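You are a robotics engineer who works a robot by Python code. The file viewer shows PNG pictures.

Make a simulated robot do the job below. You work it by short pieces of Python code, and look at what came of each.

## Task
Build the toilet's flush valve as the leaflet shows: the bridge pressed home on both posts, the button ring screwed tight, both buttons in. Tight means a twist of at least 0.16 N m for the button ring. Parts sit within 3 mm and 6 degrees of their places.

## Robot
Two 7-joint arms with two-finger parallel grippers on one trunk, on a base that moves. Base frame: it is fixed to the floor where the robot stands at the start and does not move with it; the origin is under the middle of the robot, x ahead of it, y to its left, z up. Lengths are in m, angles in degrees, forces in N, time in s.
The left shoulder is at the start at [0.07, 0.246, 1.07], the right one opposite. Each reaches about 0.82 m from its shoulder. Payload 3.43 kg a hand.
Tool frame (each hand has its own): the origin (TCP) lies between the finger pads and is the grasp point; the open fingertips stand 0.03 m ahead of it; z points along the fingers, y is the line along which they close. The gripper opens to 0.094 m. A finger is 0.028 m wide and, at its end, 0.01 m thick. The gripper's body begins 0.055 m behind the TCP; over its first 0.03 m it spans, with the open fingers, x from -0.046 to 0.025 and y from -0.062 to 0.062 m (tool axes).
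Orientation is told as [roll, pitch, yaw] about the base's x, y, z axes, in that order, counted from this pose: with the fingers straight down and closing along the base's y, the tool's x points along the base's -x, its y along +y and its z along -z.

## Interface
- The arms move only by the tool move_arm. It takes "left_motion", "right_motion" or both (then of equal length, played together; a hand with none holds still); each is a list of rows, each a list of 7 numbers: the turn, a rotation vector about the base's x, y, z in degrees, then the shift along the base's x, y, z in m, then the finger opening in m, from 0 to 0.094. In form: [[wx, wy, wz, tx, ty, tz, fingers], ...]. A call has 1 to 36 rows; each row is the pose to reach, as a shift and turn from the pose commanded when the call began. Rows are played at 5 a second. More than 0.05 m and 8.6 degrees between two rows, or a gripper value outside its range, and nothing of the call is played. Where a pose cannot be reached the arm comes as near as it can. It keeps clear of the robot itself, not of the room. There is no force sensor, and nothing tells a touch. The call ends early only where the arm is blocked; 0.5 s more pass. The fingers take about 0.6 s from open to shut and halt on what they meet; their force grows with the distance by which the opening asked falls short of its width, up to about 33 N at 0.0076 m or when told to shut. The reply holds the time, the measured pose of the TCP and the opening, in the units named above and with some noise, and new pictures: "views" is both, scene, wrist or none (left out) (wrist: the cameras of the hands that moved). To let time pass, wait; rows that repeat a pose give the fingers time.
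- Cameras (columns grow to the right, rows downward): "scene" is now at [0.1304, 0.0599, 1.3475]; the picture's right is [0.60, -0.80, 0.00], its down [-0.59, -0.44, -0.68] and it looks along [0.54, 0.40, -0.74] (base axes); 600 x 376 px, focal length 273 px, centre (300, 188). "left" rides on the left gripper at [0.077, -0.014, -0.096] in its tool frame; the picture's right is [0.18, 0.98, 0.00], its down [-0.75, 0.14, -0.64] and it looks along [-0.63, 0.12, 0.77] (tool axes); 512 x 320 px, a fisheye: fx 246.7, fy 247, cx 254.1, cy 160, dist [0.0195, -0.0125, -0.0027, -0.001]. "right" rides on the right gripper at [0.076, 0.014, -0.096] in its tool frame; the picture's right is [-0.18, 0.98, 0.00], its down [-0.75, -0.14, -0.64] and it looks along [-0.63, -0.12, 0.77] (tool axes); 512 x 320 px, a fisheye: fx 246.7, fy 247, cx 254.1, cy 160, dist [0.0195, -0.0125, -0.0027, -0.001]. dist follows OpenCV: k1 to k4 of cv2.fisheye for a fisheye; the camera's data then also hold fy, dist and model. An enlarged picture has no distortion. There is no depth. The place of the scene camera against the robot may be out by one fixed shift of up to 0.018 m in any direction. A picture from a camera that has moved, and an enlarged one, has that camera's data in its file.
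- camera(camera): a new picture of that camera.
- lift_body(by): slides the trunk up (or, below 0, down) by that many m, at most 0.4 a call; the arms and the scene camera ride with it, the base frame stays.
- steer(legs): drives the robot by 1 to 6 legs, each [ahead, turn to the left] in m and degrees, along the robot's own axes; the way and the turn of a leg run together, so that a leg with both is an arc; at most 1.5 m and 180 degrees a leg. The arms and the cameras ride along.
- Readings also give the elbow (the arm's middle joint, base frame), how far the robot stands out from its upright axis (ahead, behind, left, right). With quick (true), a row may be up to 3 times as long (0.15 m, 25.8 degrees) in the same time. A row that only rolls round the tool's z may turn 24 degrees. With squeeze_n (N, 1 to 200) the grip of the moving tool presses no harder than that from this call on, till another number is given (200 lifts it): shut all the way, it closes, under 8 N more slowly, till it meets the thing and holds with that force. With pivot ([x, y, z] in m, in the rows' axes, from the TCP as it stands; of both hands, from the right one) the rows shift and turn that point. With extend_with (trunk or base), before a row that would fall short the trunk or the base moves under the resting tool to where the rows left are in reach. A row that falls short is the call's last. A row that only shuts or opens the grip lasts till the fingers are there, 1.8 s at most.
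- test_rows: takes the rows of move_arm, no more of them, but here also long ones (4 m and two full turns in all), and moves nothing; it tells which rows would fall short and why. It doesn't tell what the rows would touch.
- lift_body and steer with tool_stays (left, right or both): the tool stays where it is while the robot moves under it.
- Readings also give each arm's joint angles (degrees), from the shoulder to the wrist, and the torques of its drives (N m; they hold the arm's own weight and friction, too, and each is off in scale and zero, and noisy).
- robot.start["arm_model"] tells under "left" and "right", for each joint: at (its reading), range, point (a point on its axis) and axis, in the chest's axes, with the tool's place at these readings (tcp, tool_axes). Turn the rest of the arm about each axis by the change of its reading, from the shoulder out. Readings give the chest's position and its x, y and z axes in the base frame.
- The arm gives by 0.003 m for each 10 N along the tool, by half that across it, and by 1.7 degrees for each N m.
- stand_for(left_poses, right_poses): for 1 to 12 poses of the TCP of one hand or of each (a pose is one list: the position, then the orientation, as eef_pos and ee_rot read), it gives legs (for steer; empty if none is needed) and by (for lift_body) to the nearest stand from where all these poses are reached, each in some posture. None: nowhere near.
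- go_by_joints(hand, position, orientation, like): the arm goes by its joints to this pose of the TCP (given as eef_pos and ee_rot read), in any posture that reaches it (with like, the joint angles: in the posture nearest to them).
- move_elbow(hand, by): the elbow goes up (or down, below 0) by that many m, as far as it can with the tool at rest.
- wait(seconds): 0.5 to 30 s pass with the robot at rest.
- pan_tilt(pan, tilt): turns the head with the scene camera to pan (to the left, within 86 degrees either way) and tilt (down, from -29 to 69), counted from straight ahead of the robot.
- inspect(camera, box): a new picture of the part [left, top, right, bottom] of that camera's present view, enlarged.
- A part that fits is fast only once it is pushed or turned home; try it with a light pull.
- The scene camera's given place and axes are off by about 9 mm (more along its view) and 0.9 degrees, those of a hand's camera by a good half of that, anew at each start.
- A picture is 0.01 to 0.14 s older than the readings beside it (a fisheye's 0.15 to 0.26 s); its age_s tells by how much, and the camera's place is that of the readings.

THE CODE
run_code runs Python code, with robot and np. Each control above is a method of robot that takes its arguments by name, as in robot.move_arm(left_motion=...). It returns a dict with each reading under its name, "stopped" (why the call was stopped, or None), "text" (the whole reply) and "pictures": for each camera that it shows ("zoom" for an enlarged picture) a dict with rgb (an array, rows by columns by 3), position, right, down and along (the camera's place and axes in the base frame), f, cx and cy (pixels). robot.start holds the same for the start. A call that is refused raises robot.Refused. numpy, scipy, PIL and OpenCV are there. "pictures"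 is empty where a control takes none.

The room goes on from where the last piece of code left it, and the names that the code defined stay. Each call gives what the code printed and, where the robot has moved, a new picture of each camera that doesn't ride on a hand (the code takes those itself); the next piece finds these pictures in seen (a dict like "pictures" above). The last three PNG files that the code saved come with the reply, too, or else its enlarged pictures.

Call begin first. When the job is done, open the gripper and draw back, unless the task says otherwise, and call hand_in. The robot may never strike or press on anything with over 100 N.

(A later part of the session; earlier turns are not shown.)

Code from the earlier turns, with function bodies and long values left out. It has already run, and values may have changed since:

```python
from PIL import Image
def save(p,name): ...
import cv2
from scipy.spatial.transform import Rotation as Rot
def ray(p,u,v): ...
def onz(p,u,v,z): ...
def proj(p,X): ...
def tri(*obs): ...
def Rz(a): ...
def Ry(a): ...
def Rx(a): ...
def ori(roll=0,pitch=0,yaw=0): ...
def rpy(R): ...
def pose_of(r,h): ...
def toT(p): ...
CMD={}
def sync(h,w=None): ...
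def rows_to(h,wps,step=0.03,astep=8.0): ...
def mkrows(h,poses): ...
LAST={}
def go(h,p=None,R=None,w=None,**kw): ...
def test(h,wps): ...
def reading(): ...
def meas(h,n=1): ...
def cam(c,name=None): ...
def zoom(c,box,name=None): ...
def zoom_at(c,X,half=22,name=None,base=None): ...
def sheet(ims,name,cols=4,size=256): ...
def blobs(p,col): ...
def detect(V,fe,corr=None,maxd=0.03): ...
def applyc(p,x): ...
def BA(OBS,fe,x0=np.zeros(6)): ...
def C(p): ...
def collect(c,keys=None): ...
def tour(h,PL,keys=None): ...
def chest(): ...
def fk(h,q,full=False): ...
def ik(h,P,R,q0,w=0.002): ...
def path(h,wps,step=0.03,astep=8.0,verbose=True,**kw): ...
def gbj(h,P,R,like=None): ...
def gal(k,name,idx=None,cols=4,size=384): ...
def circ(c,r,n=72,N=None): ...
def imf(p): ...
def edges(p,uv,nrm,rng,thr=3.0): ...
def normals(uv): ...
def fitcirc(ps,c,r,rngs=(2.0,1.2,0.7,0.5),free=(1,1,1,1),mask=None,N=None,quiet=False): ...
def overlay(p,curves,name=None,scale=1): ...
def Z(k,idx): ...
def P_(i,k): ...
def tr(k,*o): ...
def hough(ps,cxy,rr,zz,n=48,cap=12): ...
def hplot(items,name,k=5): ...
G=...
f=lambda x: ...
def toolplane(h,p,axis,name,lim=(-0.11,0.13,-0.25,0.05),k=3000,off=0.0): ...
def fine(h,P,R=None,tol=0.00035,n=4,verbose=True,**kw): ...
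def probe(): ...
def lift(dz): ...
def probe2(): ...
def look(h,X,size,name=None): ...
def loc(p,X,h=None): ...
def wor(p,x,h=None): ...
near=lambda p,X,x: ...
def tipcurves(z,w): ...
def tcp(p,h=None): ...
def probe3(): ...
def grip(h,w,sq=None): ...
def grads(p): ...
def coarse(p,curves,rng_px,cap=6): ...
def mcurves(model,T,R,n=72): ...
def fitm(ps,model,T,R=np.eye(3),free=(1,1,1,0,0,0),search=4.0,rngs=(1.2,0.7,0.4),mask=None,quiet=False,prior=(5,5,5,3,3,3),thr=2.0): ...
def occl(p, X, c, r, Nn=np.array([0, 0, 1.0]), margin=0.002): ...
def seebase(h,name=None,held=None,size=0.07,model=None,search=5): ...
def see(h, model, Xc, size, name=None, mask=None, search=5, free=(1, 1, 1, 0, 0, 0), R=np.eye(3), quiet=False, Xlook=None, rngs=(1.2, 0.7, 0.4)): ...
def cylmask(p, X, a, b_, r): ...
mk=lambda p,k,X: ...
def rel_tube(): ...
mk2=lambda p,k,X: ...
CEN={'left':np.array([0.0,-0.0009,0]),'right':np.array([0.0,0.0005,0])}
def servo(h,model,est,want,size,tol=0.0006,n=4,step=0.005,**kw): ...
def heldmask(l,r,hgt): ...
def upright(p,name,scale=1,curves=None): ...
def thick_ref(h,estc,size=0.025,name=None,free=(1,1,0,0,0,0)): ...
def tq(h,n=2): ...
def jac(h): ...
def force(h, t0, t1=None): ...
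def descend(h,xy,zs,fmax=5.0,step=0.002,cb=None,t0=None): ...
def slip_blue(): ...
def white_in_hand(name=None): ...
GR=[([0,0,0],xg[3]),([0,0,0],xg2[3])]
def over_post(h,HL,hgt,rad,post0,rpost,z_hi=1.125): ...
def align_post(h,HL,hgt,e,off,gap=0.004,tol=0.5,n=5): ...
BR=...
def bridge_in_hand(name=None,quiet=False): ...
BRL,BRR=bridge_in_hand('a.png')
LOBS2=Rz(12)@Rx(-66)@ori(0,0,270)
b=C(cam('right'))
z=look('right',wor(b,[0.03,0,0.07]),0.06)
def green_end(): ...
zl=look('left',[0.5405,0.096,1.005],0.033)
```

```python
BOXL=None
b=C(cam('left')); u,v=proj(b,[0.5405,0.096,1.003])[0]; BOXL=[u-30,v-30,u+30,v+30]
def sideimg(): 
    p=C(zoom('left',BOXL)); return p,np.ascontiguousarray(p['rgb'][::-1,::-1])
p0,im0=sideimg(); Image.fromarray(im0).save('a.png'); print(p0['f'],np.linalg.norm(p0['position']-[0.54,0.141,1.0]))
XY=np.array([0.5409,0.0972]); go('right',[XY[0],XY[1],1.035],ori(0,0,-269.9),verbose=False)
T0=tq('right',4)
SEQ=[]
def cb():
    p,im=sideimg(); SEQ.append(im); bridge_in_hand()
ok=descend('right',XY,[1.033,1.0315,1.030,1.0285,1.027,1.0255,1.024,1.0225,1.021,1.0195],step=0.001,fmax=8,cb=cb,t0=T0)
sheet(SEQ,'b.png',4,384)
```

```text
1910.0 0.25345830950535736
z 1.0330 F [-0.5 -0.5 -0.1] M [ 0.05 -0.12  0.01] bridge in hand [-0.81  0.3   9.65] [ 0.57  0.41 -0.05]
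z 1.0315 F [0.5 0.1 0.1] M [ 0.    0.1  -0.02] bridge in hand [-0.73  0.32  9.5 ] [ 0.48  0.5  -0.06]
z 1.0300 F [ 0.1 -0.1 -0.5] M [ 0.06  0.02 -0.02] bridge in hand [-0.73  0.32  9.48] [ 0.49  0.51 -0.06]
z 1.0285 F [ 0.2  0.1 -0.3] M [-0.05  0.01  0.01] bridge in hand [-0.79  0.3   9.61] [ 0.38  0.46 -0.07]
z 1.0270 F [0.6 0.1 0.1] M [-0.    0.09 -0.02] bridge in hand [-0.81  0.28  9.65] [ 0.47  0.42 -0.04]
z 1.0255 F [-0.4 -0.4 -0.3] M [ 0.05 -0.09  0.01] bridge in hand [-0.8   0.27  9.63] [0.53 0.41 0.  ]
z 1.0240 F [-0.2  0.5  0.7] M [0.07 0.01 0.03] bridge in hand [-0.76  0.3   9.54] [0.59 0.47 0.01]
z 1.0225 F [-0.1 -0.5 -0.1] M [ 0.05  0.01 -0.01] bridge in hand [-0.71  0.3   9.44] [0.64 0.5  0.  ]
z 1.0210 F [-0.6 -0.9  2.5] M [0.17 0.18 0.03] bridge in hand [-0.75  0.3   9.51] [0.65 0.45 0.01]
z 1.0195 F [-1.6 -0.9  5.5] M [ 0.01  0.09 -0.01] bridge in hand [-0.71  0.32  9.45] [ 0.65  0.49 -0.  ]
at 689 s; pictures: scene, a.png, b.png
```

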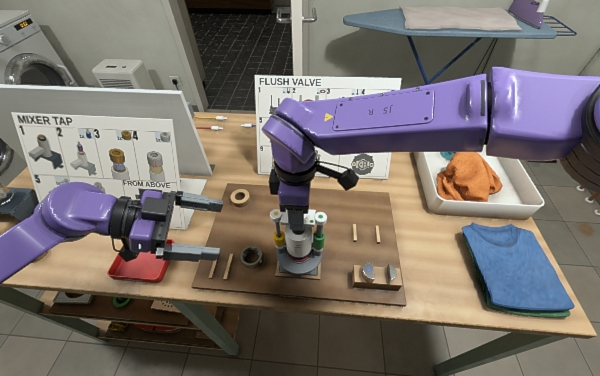

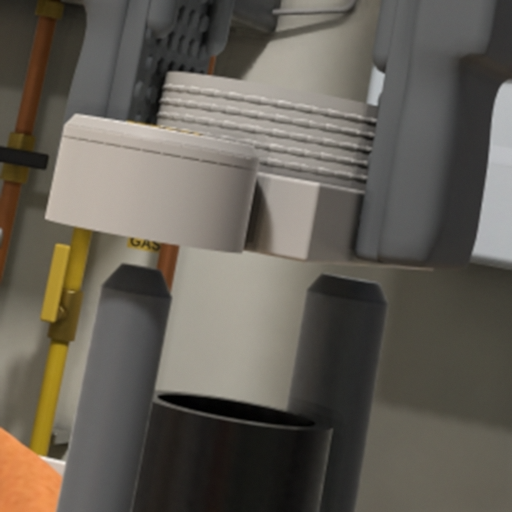

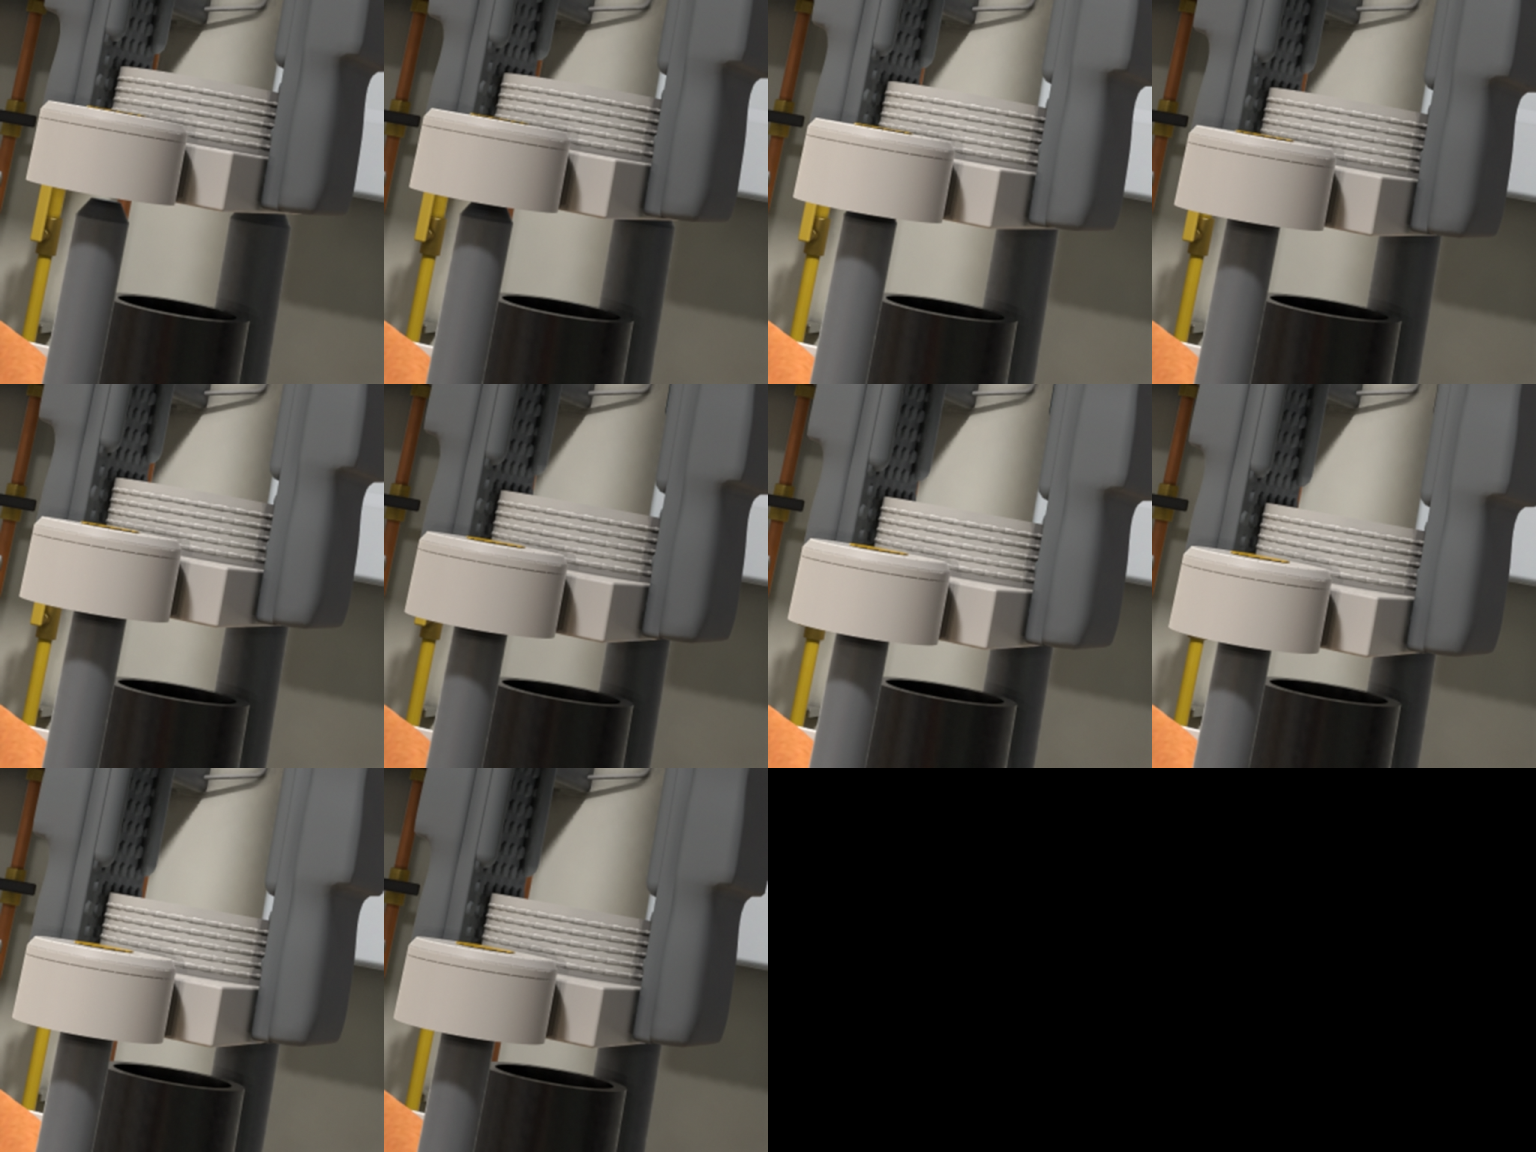

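```python
gray=lambda im:cv2.cvtColor(im,cv2.COLOR_RGB2GRAY).astype(np.float32)
def tmatch(ref,im,box):
    x0,y0,x1,y1=box; m=cv2.matchTemplate(gray(im),gray(ref)[y0:y1,x0:x1],cv2.TM_CCOEFF_NORMED); j,i=np.unravel_index(m.argmax(),m.shape)
    sub=lambda a,b_,c:0.5*(a-c)/(a-2*b_+c)
    dx=sub(m[j,i-1],m[j,i],m[j,i+1]) if 0<i<m.shape[1]-1 else 0; dy=sub(m[j-1,i],m[j,i],m[j+1,i]) if 0<j<m.shape[0]-1 else 0
    return np.array([i+dx-x0,j+dy-y0])
REF=SEQ[-1]
def heights(im):
    a=tmatch(REF,im,(30,235,220,345))/7.6; c=tmatch(REF,im,(150,385,320,440))/6.4; g=tmatch(REF,im,(0,20,40,260))/7.6
    return 'yellow end %s tube %s backgr %s'%(a.round(2),c.round(2),g.round(2))
for im in SEQ[5:]: print(heights(im))
def cb():
    p,im=sideimg(); SEQ.append(im); print(heights(im),end=' '); bridge_in_hand()
ok=descend('right',XY,[1.018,1.0165,1.015,1.0135,1.012,1.0105,1.009],step=0.001,fmax=30,cb=cb,t0=T0)
Image.fromarray(SEQ[-1]).save('a.png')
```

```text
yellow end [ 1.88 -3.81] tube [ 1.23 -0.14] backgr [0.81 0.06]
yellow end [ 1.75 -2.56] tube [ 1.29 -0.17] backgr [0.91 0.14]
yellow end [ 1.17 -1.15] tube [ 1.3  -0.19] backgr [0.75 0.01]
yellow end [ 0.46 -0.14] tube [ 0.32 -0.15] backgr [ 0.33 -0.01]
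yellow end [0. 0.] tube [ 0. -0.] backgr [0. 0.]
z 1.0180 F [ 1.  -1.6  9.8] M [0.11 0.23 0.04] yellow end [ 0.06 -0.02] tube [ 0.04 -0.01] backgr [0.   0.01] bridge in hand [-0.71  0.32  9.44] [ 0.59  0.51 -0.01]
z 1.0165 F [ 0.6 -2.  11.9] M [0.19 0.13 0.04] yellow end [-0.23  0.05] tube [0.02 0.11] backgr [ 0.   -0.03] bridge in hand [-0.7   0.3   9.45] [ 0.6   0.48 -0.  ]
z 1.0150 F [ 3.1 -2.5 16.1] M [0.26 0.29 0.03] yellow end [-0.14  0.05] tube [0.08 0.12] backgr [ 0.   -0.01] bridge in hand [-0.71  0.3   9.46] [ 0.59  0.49 -0.  ]
z 1.0135 F [ 1.5 -2.6 17.9] M [0.21 0.22 0.01] yellow end [-0.63  0.24] tube [-0.45  0.3 ] backgr [ 0.   -0.15] bridge in hand [-0.72  0.29  9.45] [0.59 0.48 0.01]
z 1.0120 F [ 1.2 -3.4 19.8] M [0.28 0.19 0.04] yellow end [-0.88  0.3 ] tube [-0.77  0.35] backgr [ 0.   -0.13] bridge in hand [-0.7   0.29  9.42] [0.56 0.51 0.01]
z 1.0105 F [ 1.5 -2.  24.2] M [ 0.26  0.14 -0.  ] yellow end [-0.9   0.38] tube [-0.65  0.45] backgr [ 0.   -0.05] bridge in hand [-0.83  0.28  9.66] [0.55 0.37 0.01]
z 1.0090 F [ 2.5 -2.2 25.9] M [ 0.25  0.31 -0.  ] yellow end [-1.2   0.45] tube [-1.05  0.5 ] backgr [0.   0.02] bridge in hand [-0.74  0.25  9.47] [0.51 0.48 0.02]
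at 703 s; pictures: scene, a.png
```

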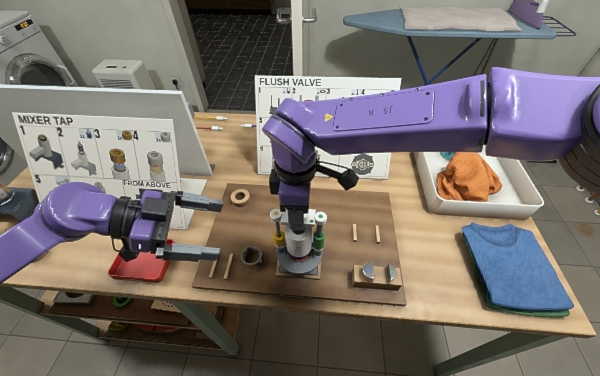

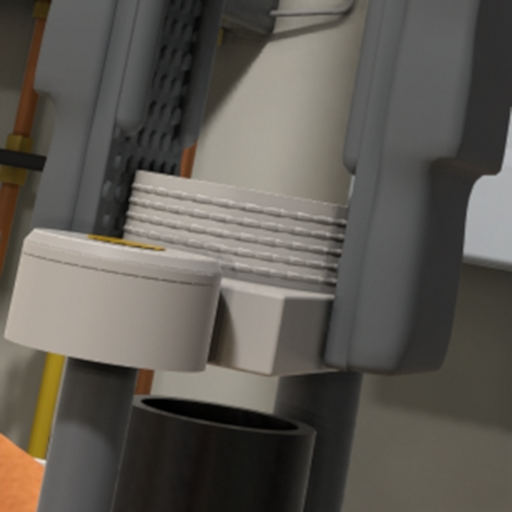

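```python
ok=descend('right',XY,[1.016,1.020,1.022,1.0235,1.025],step=0.001,fmax=30,cb=cb,t0=T0)
Image.fromarray(SEQ[-1]).save('a.png')
```

```text
z 1.0160 F [ 1.1 -3.3 13.5] M [0.27 0.2  0.04] yellow end [-0.27  0.37] tube [-0.05  0.43] backgr [ 0.   -0.01] bridge in hand [-0.71  0.26  9.42] [0.46 0.52 0.  ]
z 1.0200 F [ 0.6 -0.8  2.8] M [0.15 0.19 0.01] yellow end [0.5  0.04] tube [0.36 0.03] backgr [0.47 0.04] bridge in hand [-0.72  0.26  9.44] [ 0.45  0.5  -0.  ]
z 1.0220 F [-0.3 -1.4  0.6] M [ 0.23 -0.02 -0.04] yellow end [ 0.74 -0.12] tube [ 0.67 -0.15] backgr [ 0.6  -0.01] bridge in hand [-0.73  0.27  9.45] [0.47 0.49 0.01]
z 1.0235 F [ 0.4  0.4 -3.2] M [-0.03  0.09 -0.02] yellow end [ 0.85 -1.05] tube [ 0.71 -1.21] backgr [ 0.48 -0.07] bridge in hand [-0.7   0.28  9.39] [0.52 0.5  0.01]
z 1.0250 F [-0.2 -0.4 -2.9] M [ 0.07 -0.06 -0.02] yellow end [ 1.77 -2.89] tube [ 1.88 -3.  ] backgr [0.88 0.02] bridge in hand [-0.76  0.26  9.52] [0.46 0.46 0.01]
at 715 s; pictures: scene, a.png
```

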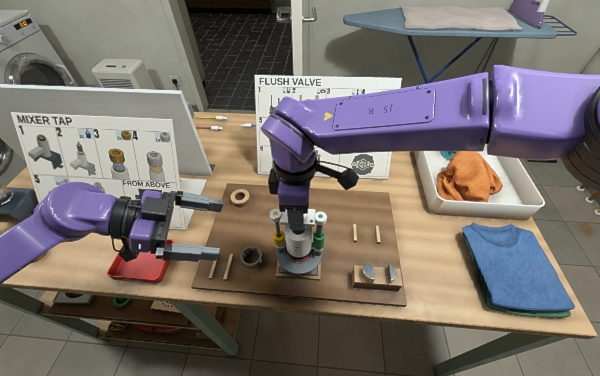

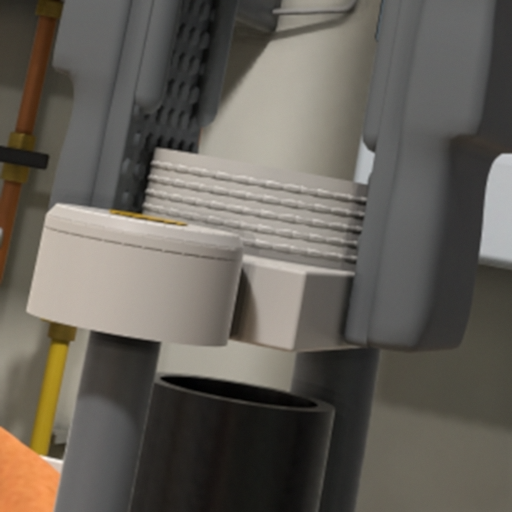

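```python
go('right',[XY[0],XY[1],1.0215],step=0.001,verbose=False); grip('right',0.05)
go('right',[XY[0],XY[1],1.09],step=0.008,verbose=False); reading()
p,im=sideimg(); Image.fromarray(im).save('a.png')
z,T,l,est=see('right',BR,[0.5405,0.0965,1.0125],0.075,R=Rz(-89.6),free=(1,1,1,1,1,1),name='b.png')
ROBS2=Rz(-14)@Rx(60)@ori(0,0,-270)
path('right',[([0.50,-0.06,1.11],None,0.094),([0.47,-0.09,1.05],ROBS2,None)],step=0.02,astep=6)
reading(); zr=look('right',[0.5405,0.096,0.93],0.11); upright(zr,'c.png',2)
```

```text
right width 0.0507
fit d [ 0.34  1.55 -0.01 -0.07  0.08 -0.33] n [72, 72, 72, 59, 68] med 0.055
cmd [0.5409 0.0972 1.09  ] loc [-0.85  0.07 77.51] est [0.5408 0.098  1.0125] tq [16.0, 4.94, 6.28, -3.72, -0.08, -0.07, -0.07]
right at [ 0.4697 -0.0902  1.0491] rpy [ -0.2 -60.1  75.9] w 0.0936 err mm [-0.3 -0.2 -0.9] J [114.8, 89.9, 55.5, 140.2, 114.5, 39.0, 119.8]
at 725 s; pictures: scene, a.png, b.png, c.png
```

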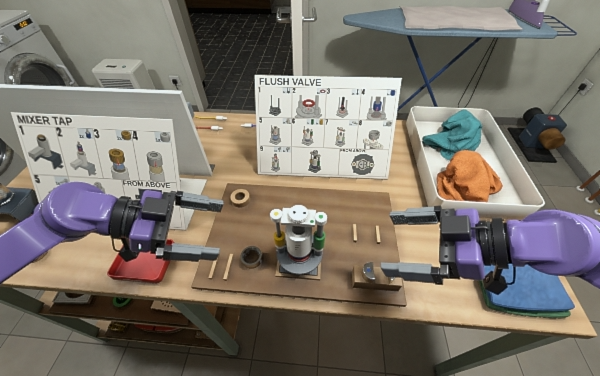

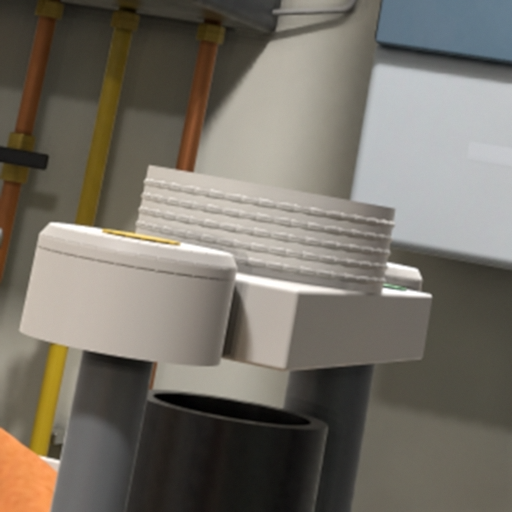

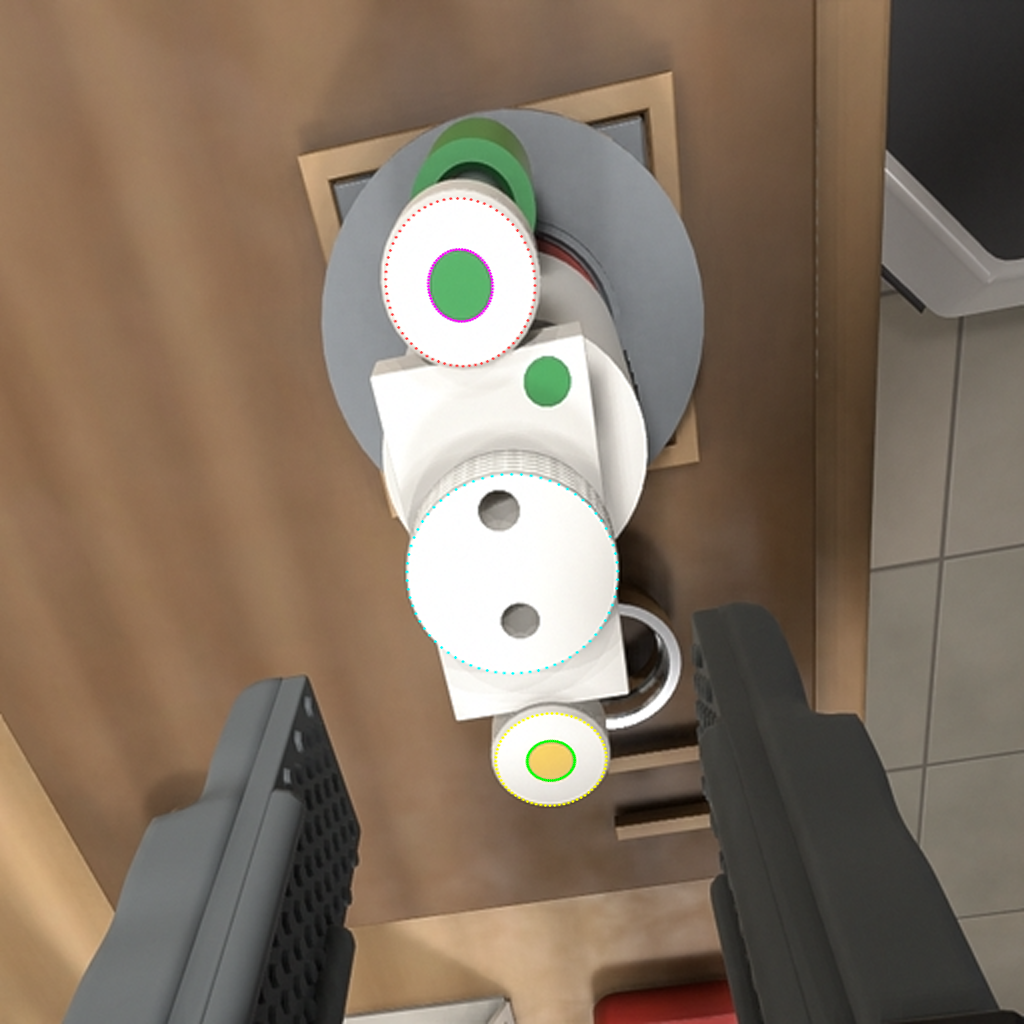

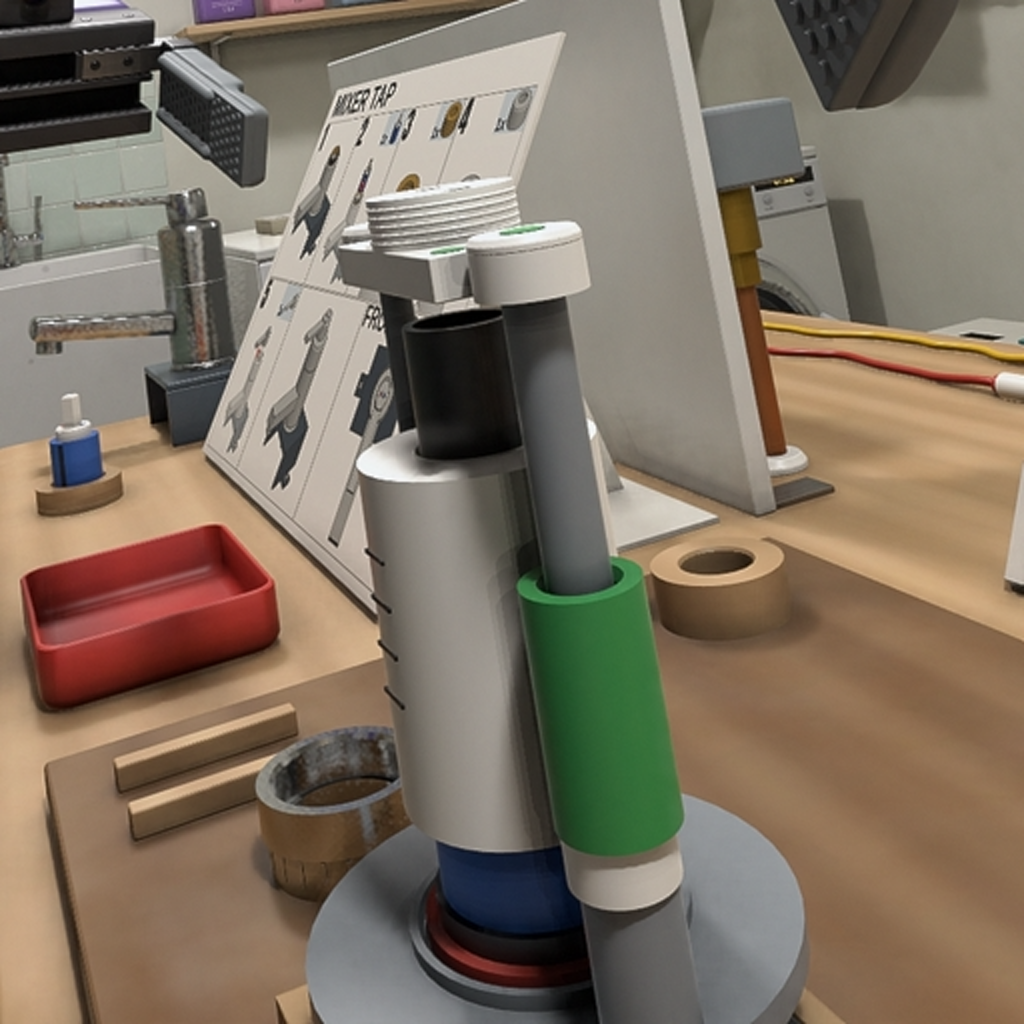

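```python
RR=ori(0,0,270)
path('left',[([0.49,0.27,1.08],Rz(6)@Rx(-30)@ori(0,0,270),None),([0.5247,0.225,1.08],RR,0.07),([0.5247,0.2148,0.93],RR,None)],step=0.012,astep=6)
RING=[([0,0,0],0.026),([0,0,0],0.0213)]
z,T,l,est=see('left',RING,G['ring'],0.04,free=(1,1,0,0,0,0))
x1=fitcirc([z],T,0.026,free=(1,1,0,1),rngs=(0.7,0.4)); x2=fitcirc([z],T,0.0213,free=(1,1,0,1),rngs=(0.7,0.4))
overlay(z,[circ(x1[:3],x1[3]),circ(x2[:3],x2[3])],'a.png',2)
zr=look('right',[0.5247,0.2148,0.83],0.04); upright(zr,'b.png',2)
zs=C(zoom('scene',[335,118,385,155],'c.png'))
```

```text
left at [0.5238 0.2129 0.9288] rpy [ -0.1   0.1 -89.9] w 0.0706 err mm [-0.9 -1.9 -1.2] J [118.8, 41.5, 46.6, 118.6, 79.6, 70.8, 137.3]
fit d [0.62 0.99 0.   0.   0.   0.  ] n [66, 41] med 0.135
cmd [0.5247 0.2148 0.93  ] loc [ 0.98  0.61 90.  ] est [0.5253 0.2158 0.84  ] tq [14.28, -0.06, 6.73, -2.05, 0.09, 0.09, 0.06]
c [0.525  0.2146 0.8401] dia mm 52.40 n 72 med 0.03
c [0.5249 0.2145 0.8401] dia mm 42.95 n 42 med 0.10
at 732 s; pictures: scene, a.png, b.png, c.png
```

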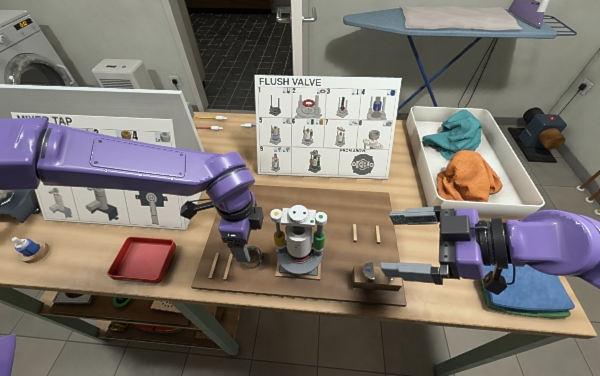

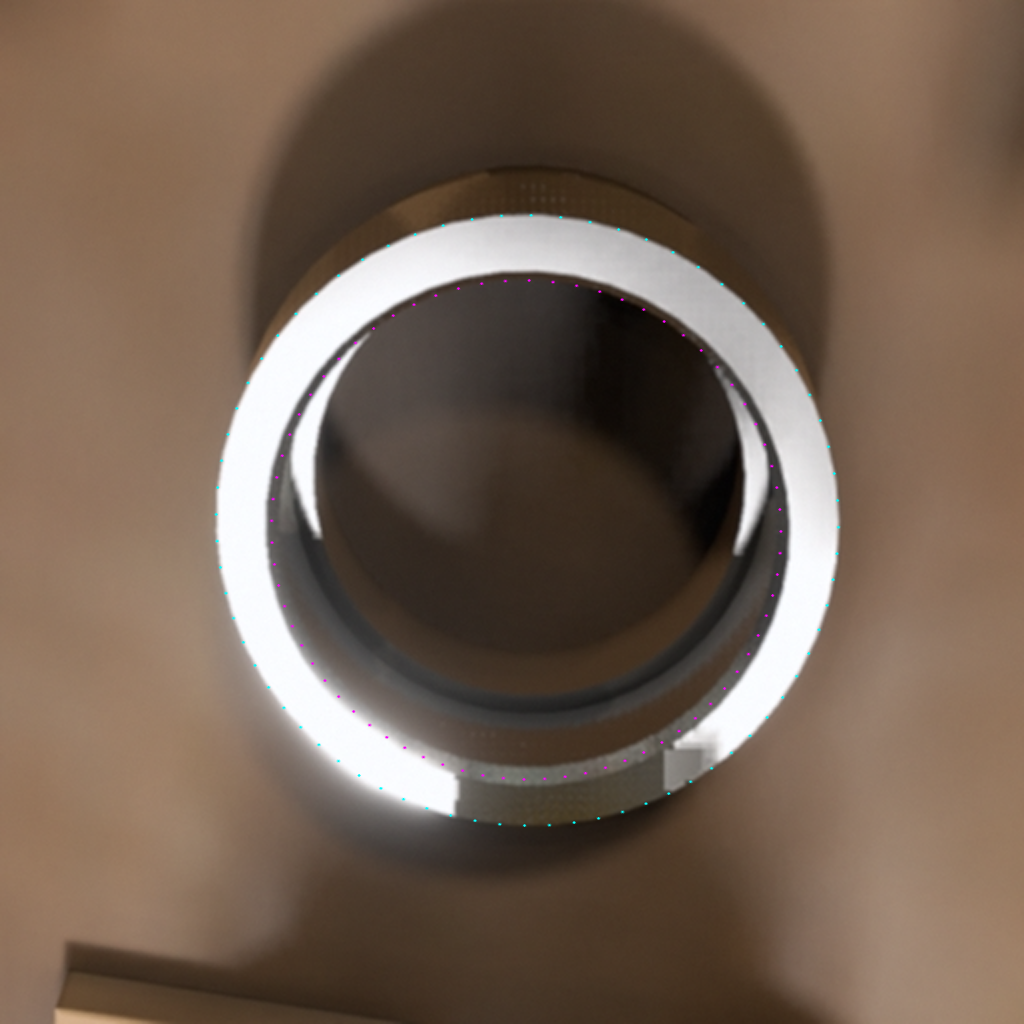

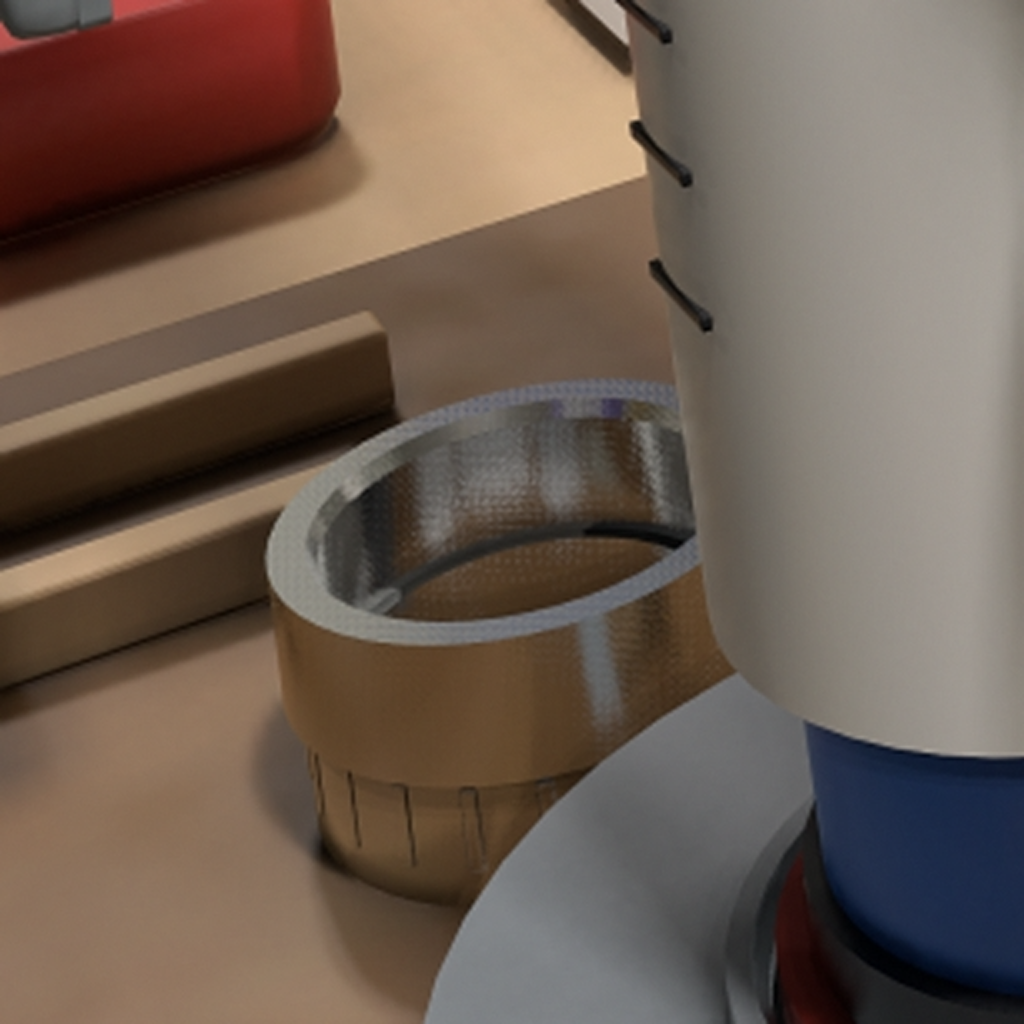

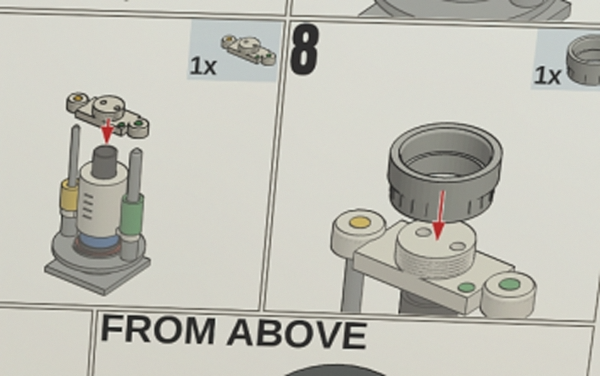

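```python
RING=[([0,0,0],0.0261),([0,0,0],0.0220)]
go('left',[est[0],est[1],0.885],step=0.008,verbose=False)
z,T,l,est=see('left',RING[:1],est,0.04,free=(1,1,0,0,0,0))
x1=fitcirc([z],T,0.0261,free=(1,1,0,1),rngs=(0.7,0.4)); x2=fitcirc([z],x1[:3],0.022,free=(0,0,0,1),rngs=(0.5,0.3))
```

```text
fit d [-0.1  -1.45  0.    0.    0.    0.  ] n [72] med 0.115
cmd [0.5253 0.2158 0.885 ] loc [-1.45 -0.11 45.  ] est [0.5252 0.2143 0.84  ] tq [14.56, -0.06, 6.66, -1.47, 0.1, 0.1, 0.07]
c [0.5252 0.2146 0.8388] dia mm 52.53 n 72 med 0.02
c [0.5252 0.2146 0.8388] dia mm 44.29 n 68 med 0.04
at 734 s; pictures: scene, 1829_zoom.png
```

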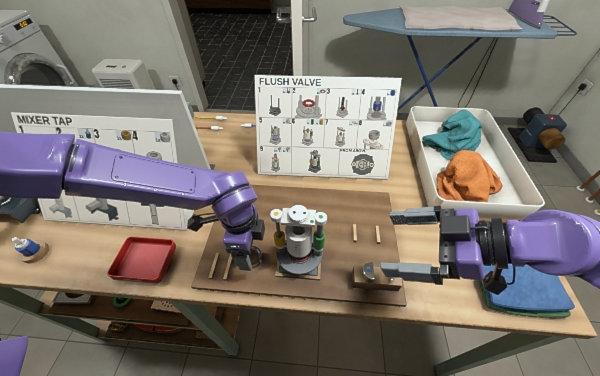

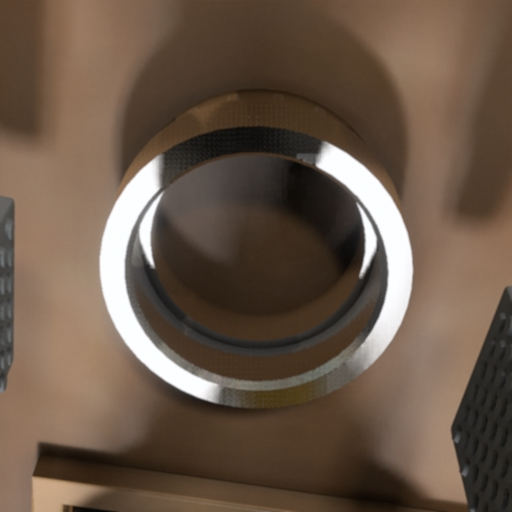

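```python
RING=[([0,0,0],0.0260),([0,0,0],0.0219)]
z,T,l,est=servo('left',RING,[0.5252,0.2148,0.8414],CEN['left']+[0,0,0.0175],0.04)
grip('left',0.058); grip('left',0.0,15)
go('left',CMD['left'][0]+[0,0,0.03],step=0.006)
z,T,RGL,e=see('left',RING,est+[0,0,0.03],0.04,name='a.png')
_,Rb=fitm(z,RING,T,free=(1,1,1,1,1,0),search=0)
path('left',[([0.5252,0.2148,1.10],None,None),([0.5400,0.0975,1.10],None,None),([0.5400,0.0975,1.07],None,None)],step=0.012)
reading(); b=C(cam('left','b.png'))
```

```text
cmd [0.5261 0.2148 0.8589] loc [ 0.61 -1.44 16.82] est [0.5247 0.2154 0.8421] tq [14.58, -0.08, 6.51, -1.12, 0.08, 0.08, 0.06]
cmd [0.5256 0.2154 0.8596] loc [-0.33 -1.35 17.76] est [0.5242 0.2151 0.8418] tq [14.59, 0.01, 6.72, -1.23, 0.08, 0.07, 0.1]
left width 0.0584
left width 0.0509
left at [0.5262 0.215  0.8892] rpy [ -0.1   0.1 -89.9] w 0.0509 err mm [ 0.7 -0.4 -0.4] J [112.9, 39.7, 45.4, 115.9, 76.3, 66.3, 140.1]
fit d [0.49 0.08 0.15 0.   0.   0.  ] n [70, 72] med 0.039
cmd [0.5256 0.2154 0.8896] loc [-0.26 -0.86 17.61] est [0.5247 0.2152 0.872 ] tq [14.33, -0.21, 6.87, -1.55, 0.07, 0.07, 0.06]
fit d [-0.02  0.01  0.01  0.02 -0.27  0.  ] n [71, 71] med 0.038
left at [0.54   0.0968 1.07  ] rpy [  0.    0.1 -90. ] w 0.0509 err mm [-0.  -0.7  0. ] J [126.9, 24.2, 62.4, 105.5, 95.1, 86.7, 133.3]
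at 749 s; pictures: scene, a.png, b.png
```

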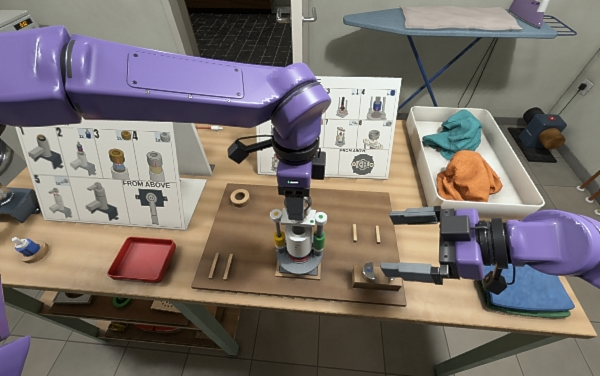

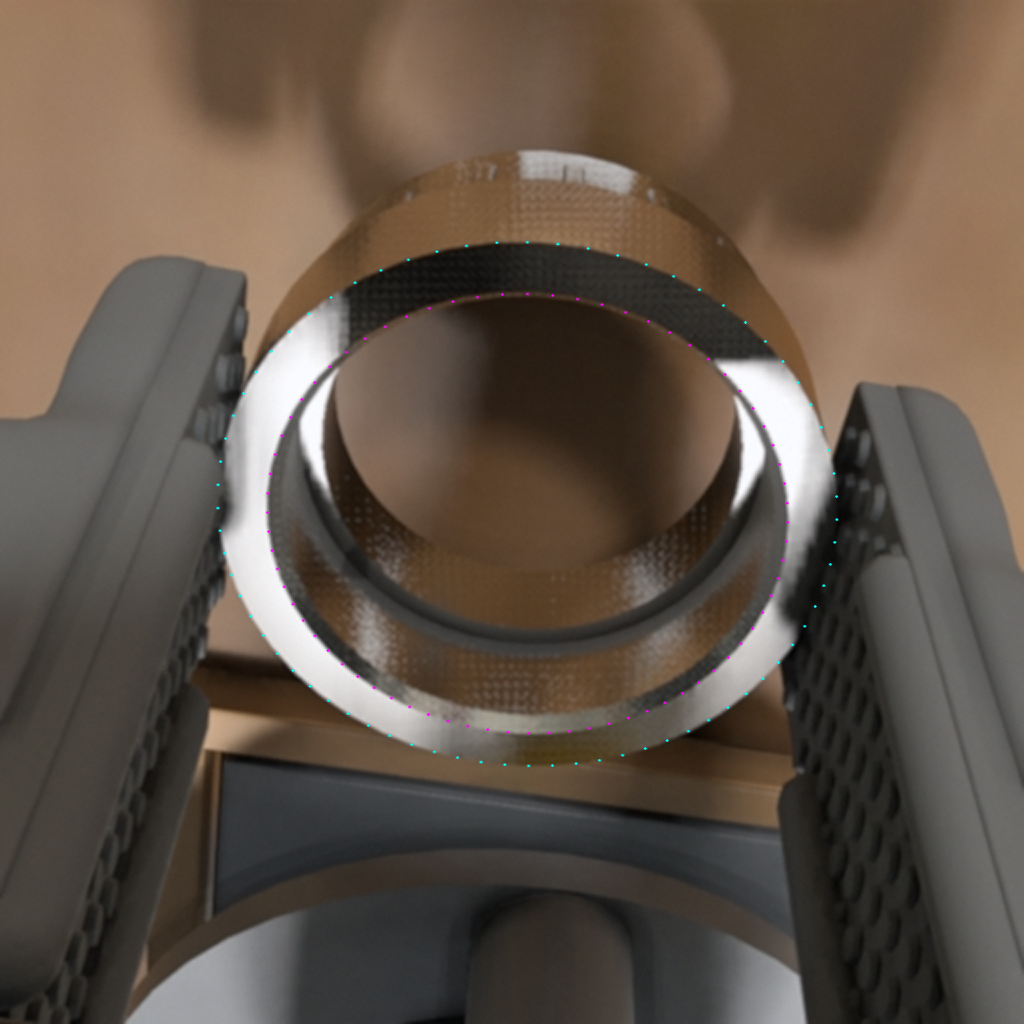

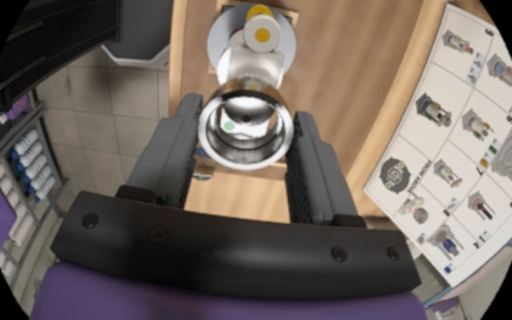

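```python
def fingermask(p,X,w):
    P,R=tcp(p); o=R.T@(p['position']-P); Y=(X-P)@R; out=np.zeros(len(X),bool)
    for t in np.linspace(0.05,0.995,70):
        q=o+(Y-o)*t; ax,ay,az=np.abs(q[:,0]),np.abs(q[:,1]-CEN[p['cam']][1]),q[:,2]
        out|=(ax<0.0155)&(az<0.031)&(az>-0.056)&(ay>w/2-np.where(az<0.002,0.004,0.0005))&(ay<w/2+0.0165)
        out|=(ax<0.025)&(az<-0.054)&(az>-0.11)&(ay<0.05)
    return out
ENDS=BR[1:]
BOSS=np.array([0.5400,0.0975,1.0125])
def boss_rel(h='left',ringl=None,name=None,verbose=True):
    reading(); c=CMD[h]; w=LAST['r'][h+'_width']; b=C(cam(h)); X0=wor(b,c[1].T@(BOSS-c[0])); z=look(h,X0,0.07)
    def mk(p,k,X):
        m=~fingermask(p,X,w)
        if ringl is not None:
            for dz in (0,0.012,0.025): m&=~occl(p,X,wor(p,ringl+[0,0,dz]),0.026,margin=0.001)
        return m
    T,_=fitm(z,ENDS,X0,R=Rz(-89.9),free=(1,1,0,0,0,0),mask=mk,search=0,quiet=True,rngs=(2.5,1.5,0.8,0.4))
    l=loc(z,T)
    if name: overlay(z,mcurves(ENDS,T,Rz(-89.9)),name,2)
    return z,T,l
DRY=[];ims=[]
go('left',[0.5400,0.0975,1.061],ori(0,0,295),verbose=False)
for yw in range(295,-30,-40):
    go('left',None,ori(0,0,yw),astep=12,verbose=False)
    z,T,l=boss_rel(ringl=RGL); t=tq('left',3); e=CMD['left'][1]@(l-RGL)
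    print(yw,'boss-ring world',(e*1000).round(2),'loc',(l*1000).round(2),'J7',LAST['r']['left_joint angles'][6],t.round(2)); DRY.append((yw,l,t)); ims.append(overlay(z,mcurves(ENDS,T,Rz(-89.9))))
sheet(ims,'a.png',3,512)
```

```text
295 boss-ring world [  0.24  -1.12 -30.89] loc [-1.37 -1.12 48.5 ] J7 158.9 [14.74  1.89  6.93 -4.52  0.06  0.08  0.08]
255 boss-ring world [  0.63  -0.86 -30.88] loc [-0.92 -0.03 48.49] J7 119.4 [14.81  1.73  6.95 -4.36  0.05  0.07  0.08]
215 boss-ring world [  0.57  -0.87 -30.88] loc [-0.29  0.18 48.49] J7 79.4 [14.96  1.71  7.09 -4.27  0.03  0.07  0.07]
175 boss-ring world [  0.22  -0.69 -30.88] loc [ 0.02 -0.19 48.49] J7 39.2 [14.89  1.64  7.13 -4.17  0.06  0.06  0.09]
135 boss-ring world [  1.07  -0.85 -30.89] loc [ 1.1  -1.02 48.5 ] J7 -0.8 [14.91  1.74  7.37 -4.14  0.05  0.04  0.08]
95 boss-ring world [  1.27  -0.04 -30.88] loc [-0.1  -2.12 48.49] J7 -40.9 [15.06  1.64  7.25 -4.14  0.08  0.05  0.08]
55 boss-ring world [  1.27  -0.82 -30.88] loc [-0.32 -2.37 48.49] J7 -80.7 [15.04  1.75  7.32 -4.02  0.07  0.05  0.08]
15 boss-ring world [  1.65  -1.22 -30.89] loc [-1.54 -2.47 48.5 ] J7 -120.8 [14.92  1.7   7.33 -3.94  0.09  0.03  0.07]
-25 boss-ring world [  0.48  -0.43 -30.89] loc [-0.87 -1.05 48.5 ] J7 -160.6 [14.9   1.67  7.46 -3.97  0.09  0.08  0.08]
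at 780 s; pictures: scene, a.png
```

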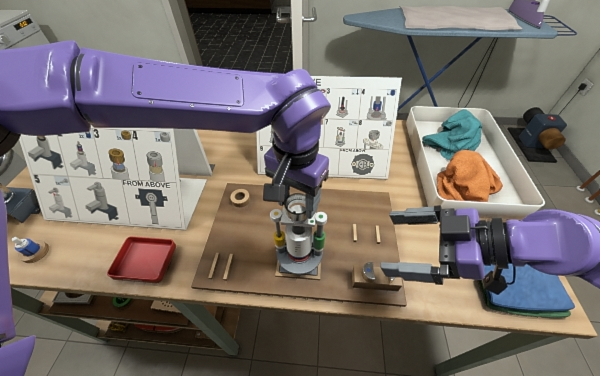

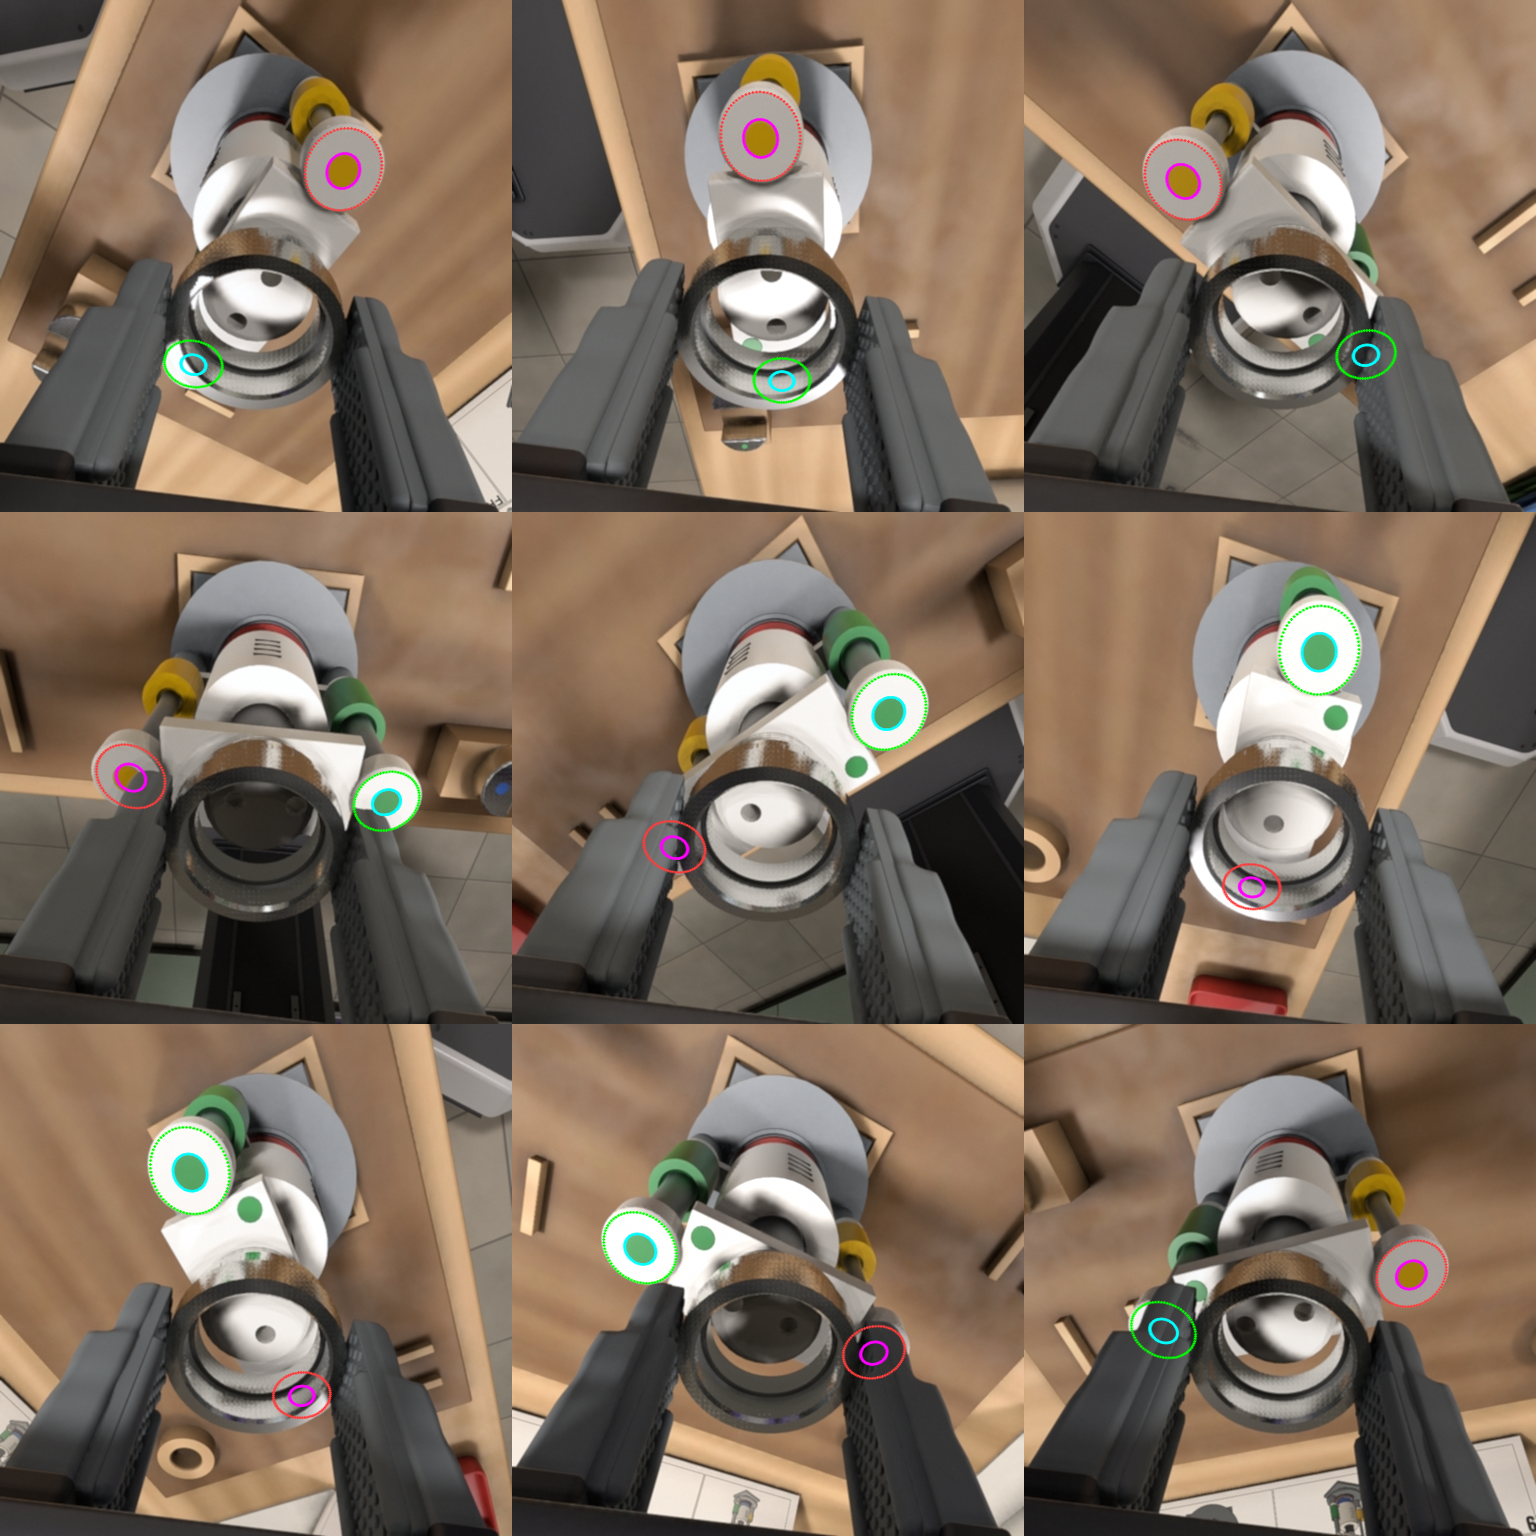

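```python
XYR=np.array([0.5408,0.0967]); YAW=295.0
def turn_to(h,yaw,z=None,astep=12,xy=None,**kw):
    global YAW
    n=int(max(1,np.ceil(abs(yaw-YAW)/astep))); z0=CMD[h][0][2]; z1=z0 if z is None else z; xy=XYR if xy is None else xy
    wps=[([xy[0],xy[1],z0+(z1-z0)*i/n],ori(0,0,YAW+(yaw-YAW)*i/n),None) for i in range(1,n+1)]
    r=path(h,wps,astep=astep+0.5,verbose=False,**kw); YAW=yaw; return r
YAW=-25.0; turn_to('left',295.0,1.061,astep=15)
grip('left',0.0,7)
z,T,l=boss_rel(ringl=RGL); print((CMD['left'][1]@(l-RGL)*1000).round(2))
b=C(cam('right')); u,v=proj(b,[0.5405,0.096,1.012])[0]; BOXR=[u-32,v-32,u+32,v+32]
def sideR():
    p=C(zoom('right',BOXR)); return p,np.ascontiguousarray(p['rgb'][::-1,::-1])
SEQ=[sideR()[1]]
def ring_now(verbose=True):
    b=C(cam('left')); z=look('left',wor(b,RGL),0.04); w=LAST['r']['left_width']
    T,R_=fitm(z,RING,wor(z,RGL),free=(1,1,1,1,1,0),search=0,quiet=True,rngs=(1.5,0.8,0.4),mask=lambda p,k,X:~fingermask(p,X,w))
    l=loc(z,T)
    if verbose: print('ring in hand',(l*1000).round(2),Rot.from_matrix(R_).as_rotvec(degrees=True)[:2].round(1))
    return l
def cb():
    SEQ.append(sideR()[1]); ring_now()
T0=tq('left',4)
ok=descend('left',XYR,[1.057,1.0555,1.054,1.0525,1.051,1.0495,1.048,1.0465,1.045,1.0435,1.042],step=0.001,fmax=2.5,cb=cb,t0=T0)
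Image.fromarray(SEQ[-1]).resize((1024,1024),Image.BICUBIC).save('a.png'); sheet(SEQ,'b.png',4,384)
```

```text
left width 0.051
[ -0.48   0.26 -30.89]
z 1.0570 F [ 0.3 -0.6 -0.1] M [0.11 0.05 0.01] ring in hand [-0.14 -0.87 17.49] [ 0.2 -0.3]
z 1.0555 F [-0.1  0.1  0.2] M [-0.02 -0.02 -0.  ] ring in hand [-0.15 -0.85 17.54] [ 0.1 -0.4]
z 1.0540 F [-0.1 -0.1  0.2] M [ 0.02 -0.02  0.01] ring in hand [-0.16 -0.86 17.52] [ 0.2 -0.2]
z 1.0525 F [ 0.1 -0.2 -0.2] M [0.01 0.01 0.01] ring in hand [-0.15 -0.87 17.49] [ 0.3 -0.4]
z 1.0510 F [0.1 0.5 0.2] M [ 0.03  0.09 -0.02] ring in hand [-0.18 -0.82 17.64] [ 0.1 -0. ]
z 1.0495 F [0.4 0.6 2.5] M [0.02 0.1  0.01] ring in hand [-0.16 -0.84 17.61] [ 0.1 -0.1]
z 1.0480 F [0.3 0.9 5. ] M [-0.02  0.07 -0.01] ring in hand [-0.17 -0.84 17.61] [ 0.1 -0.1]
held up
at 801 s; pictures: scene, a.png, b.png
```

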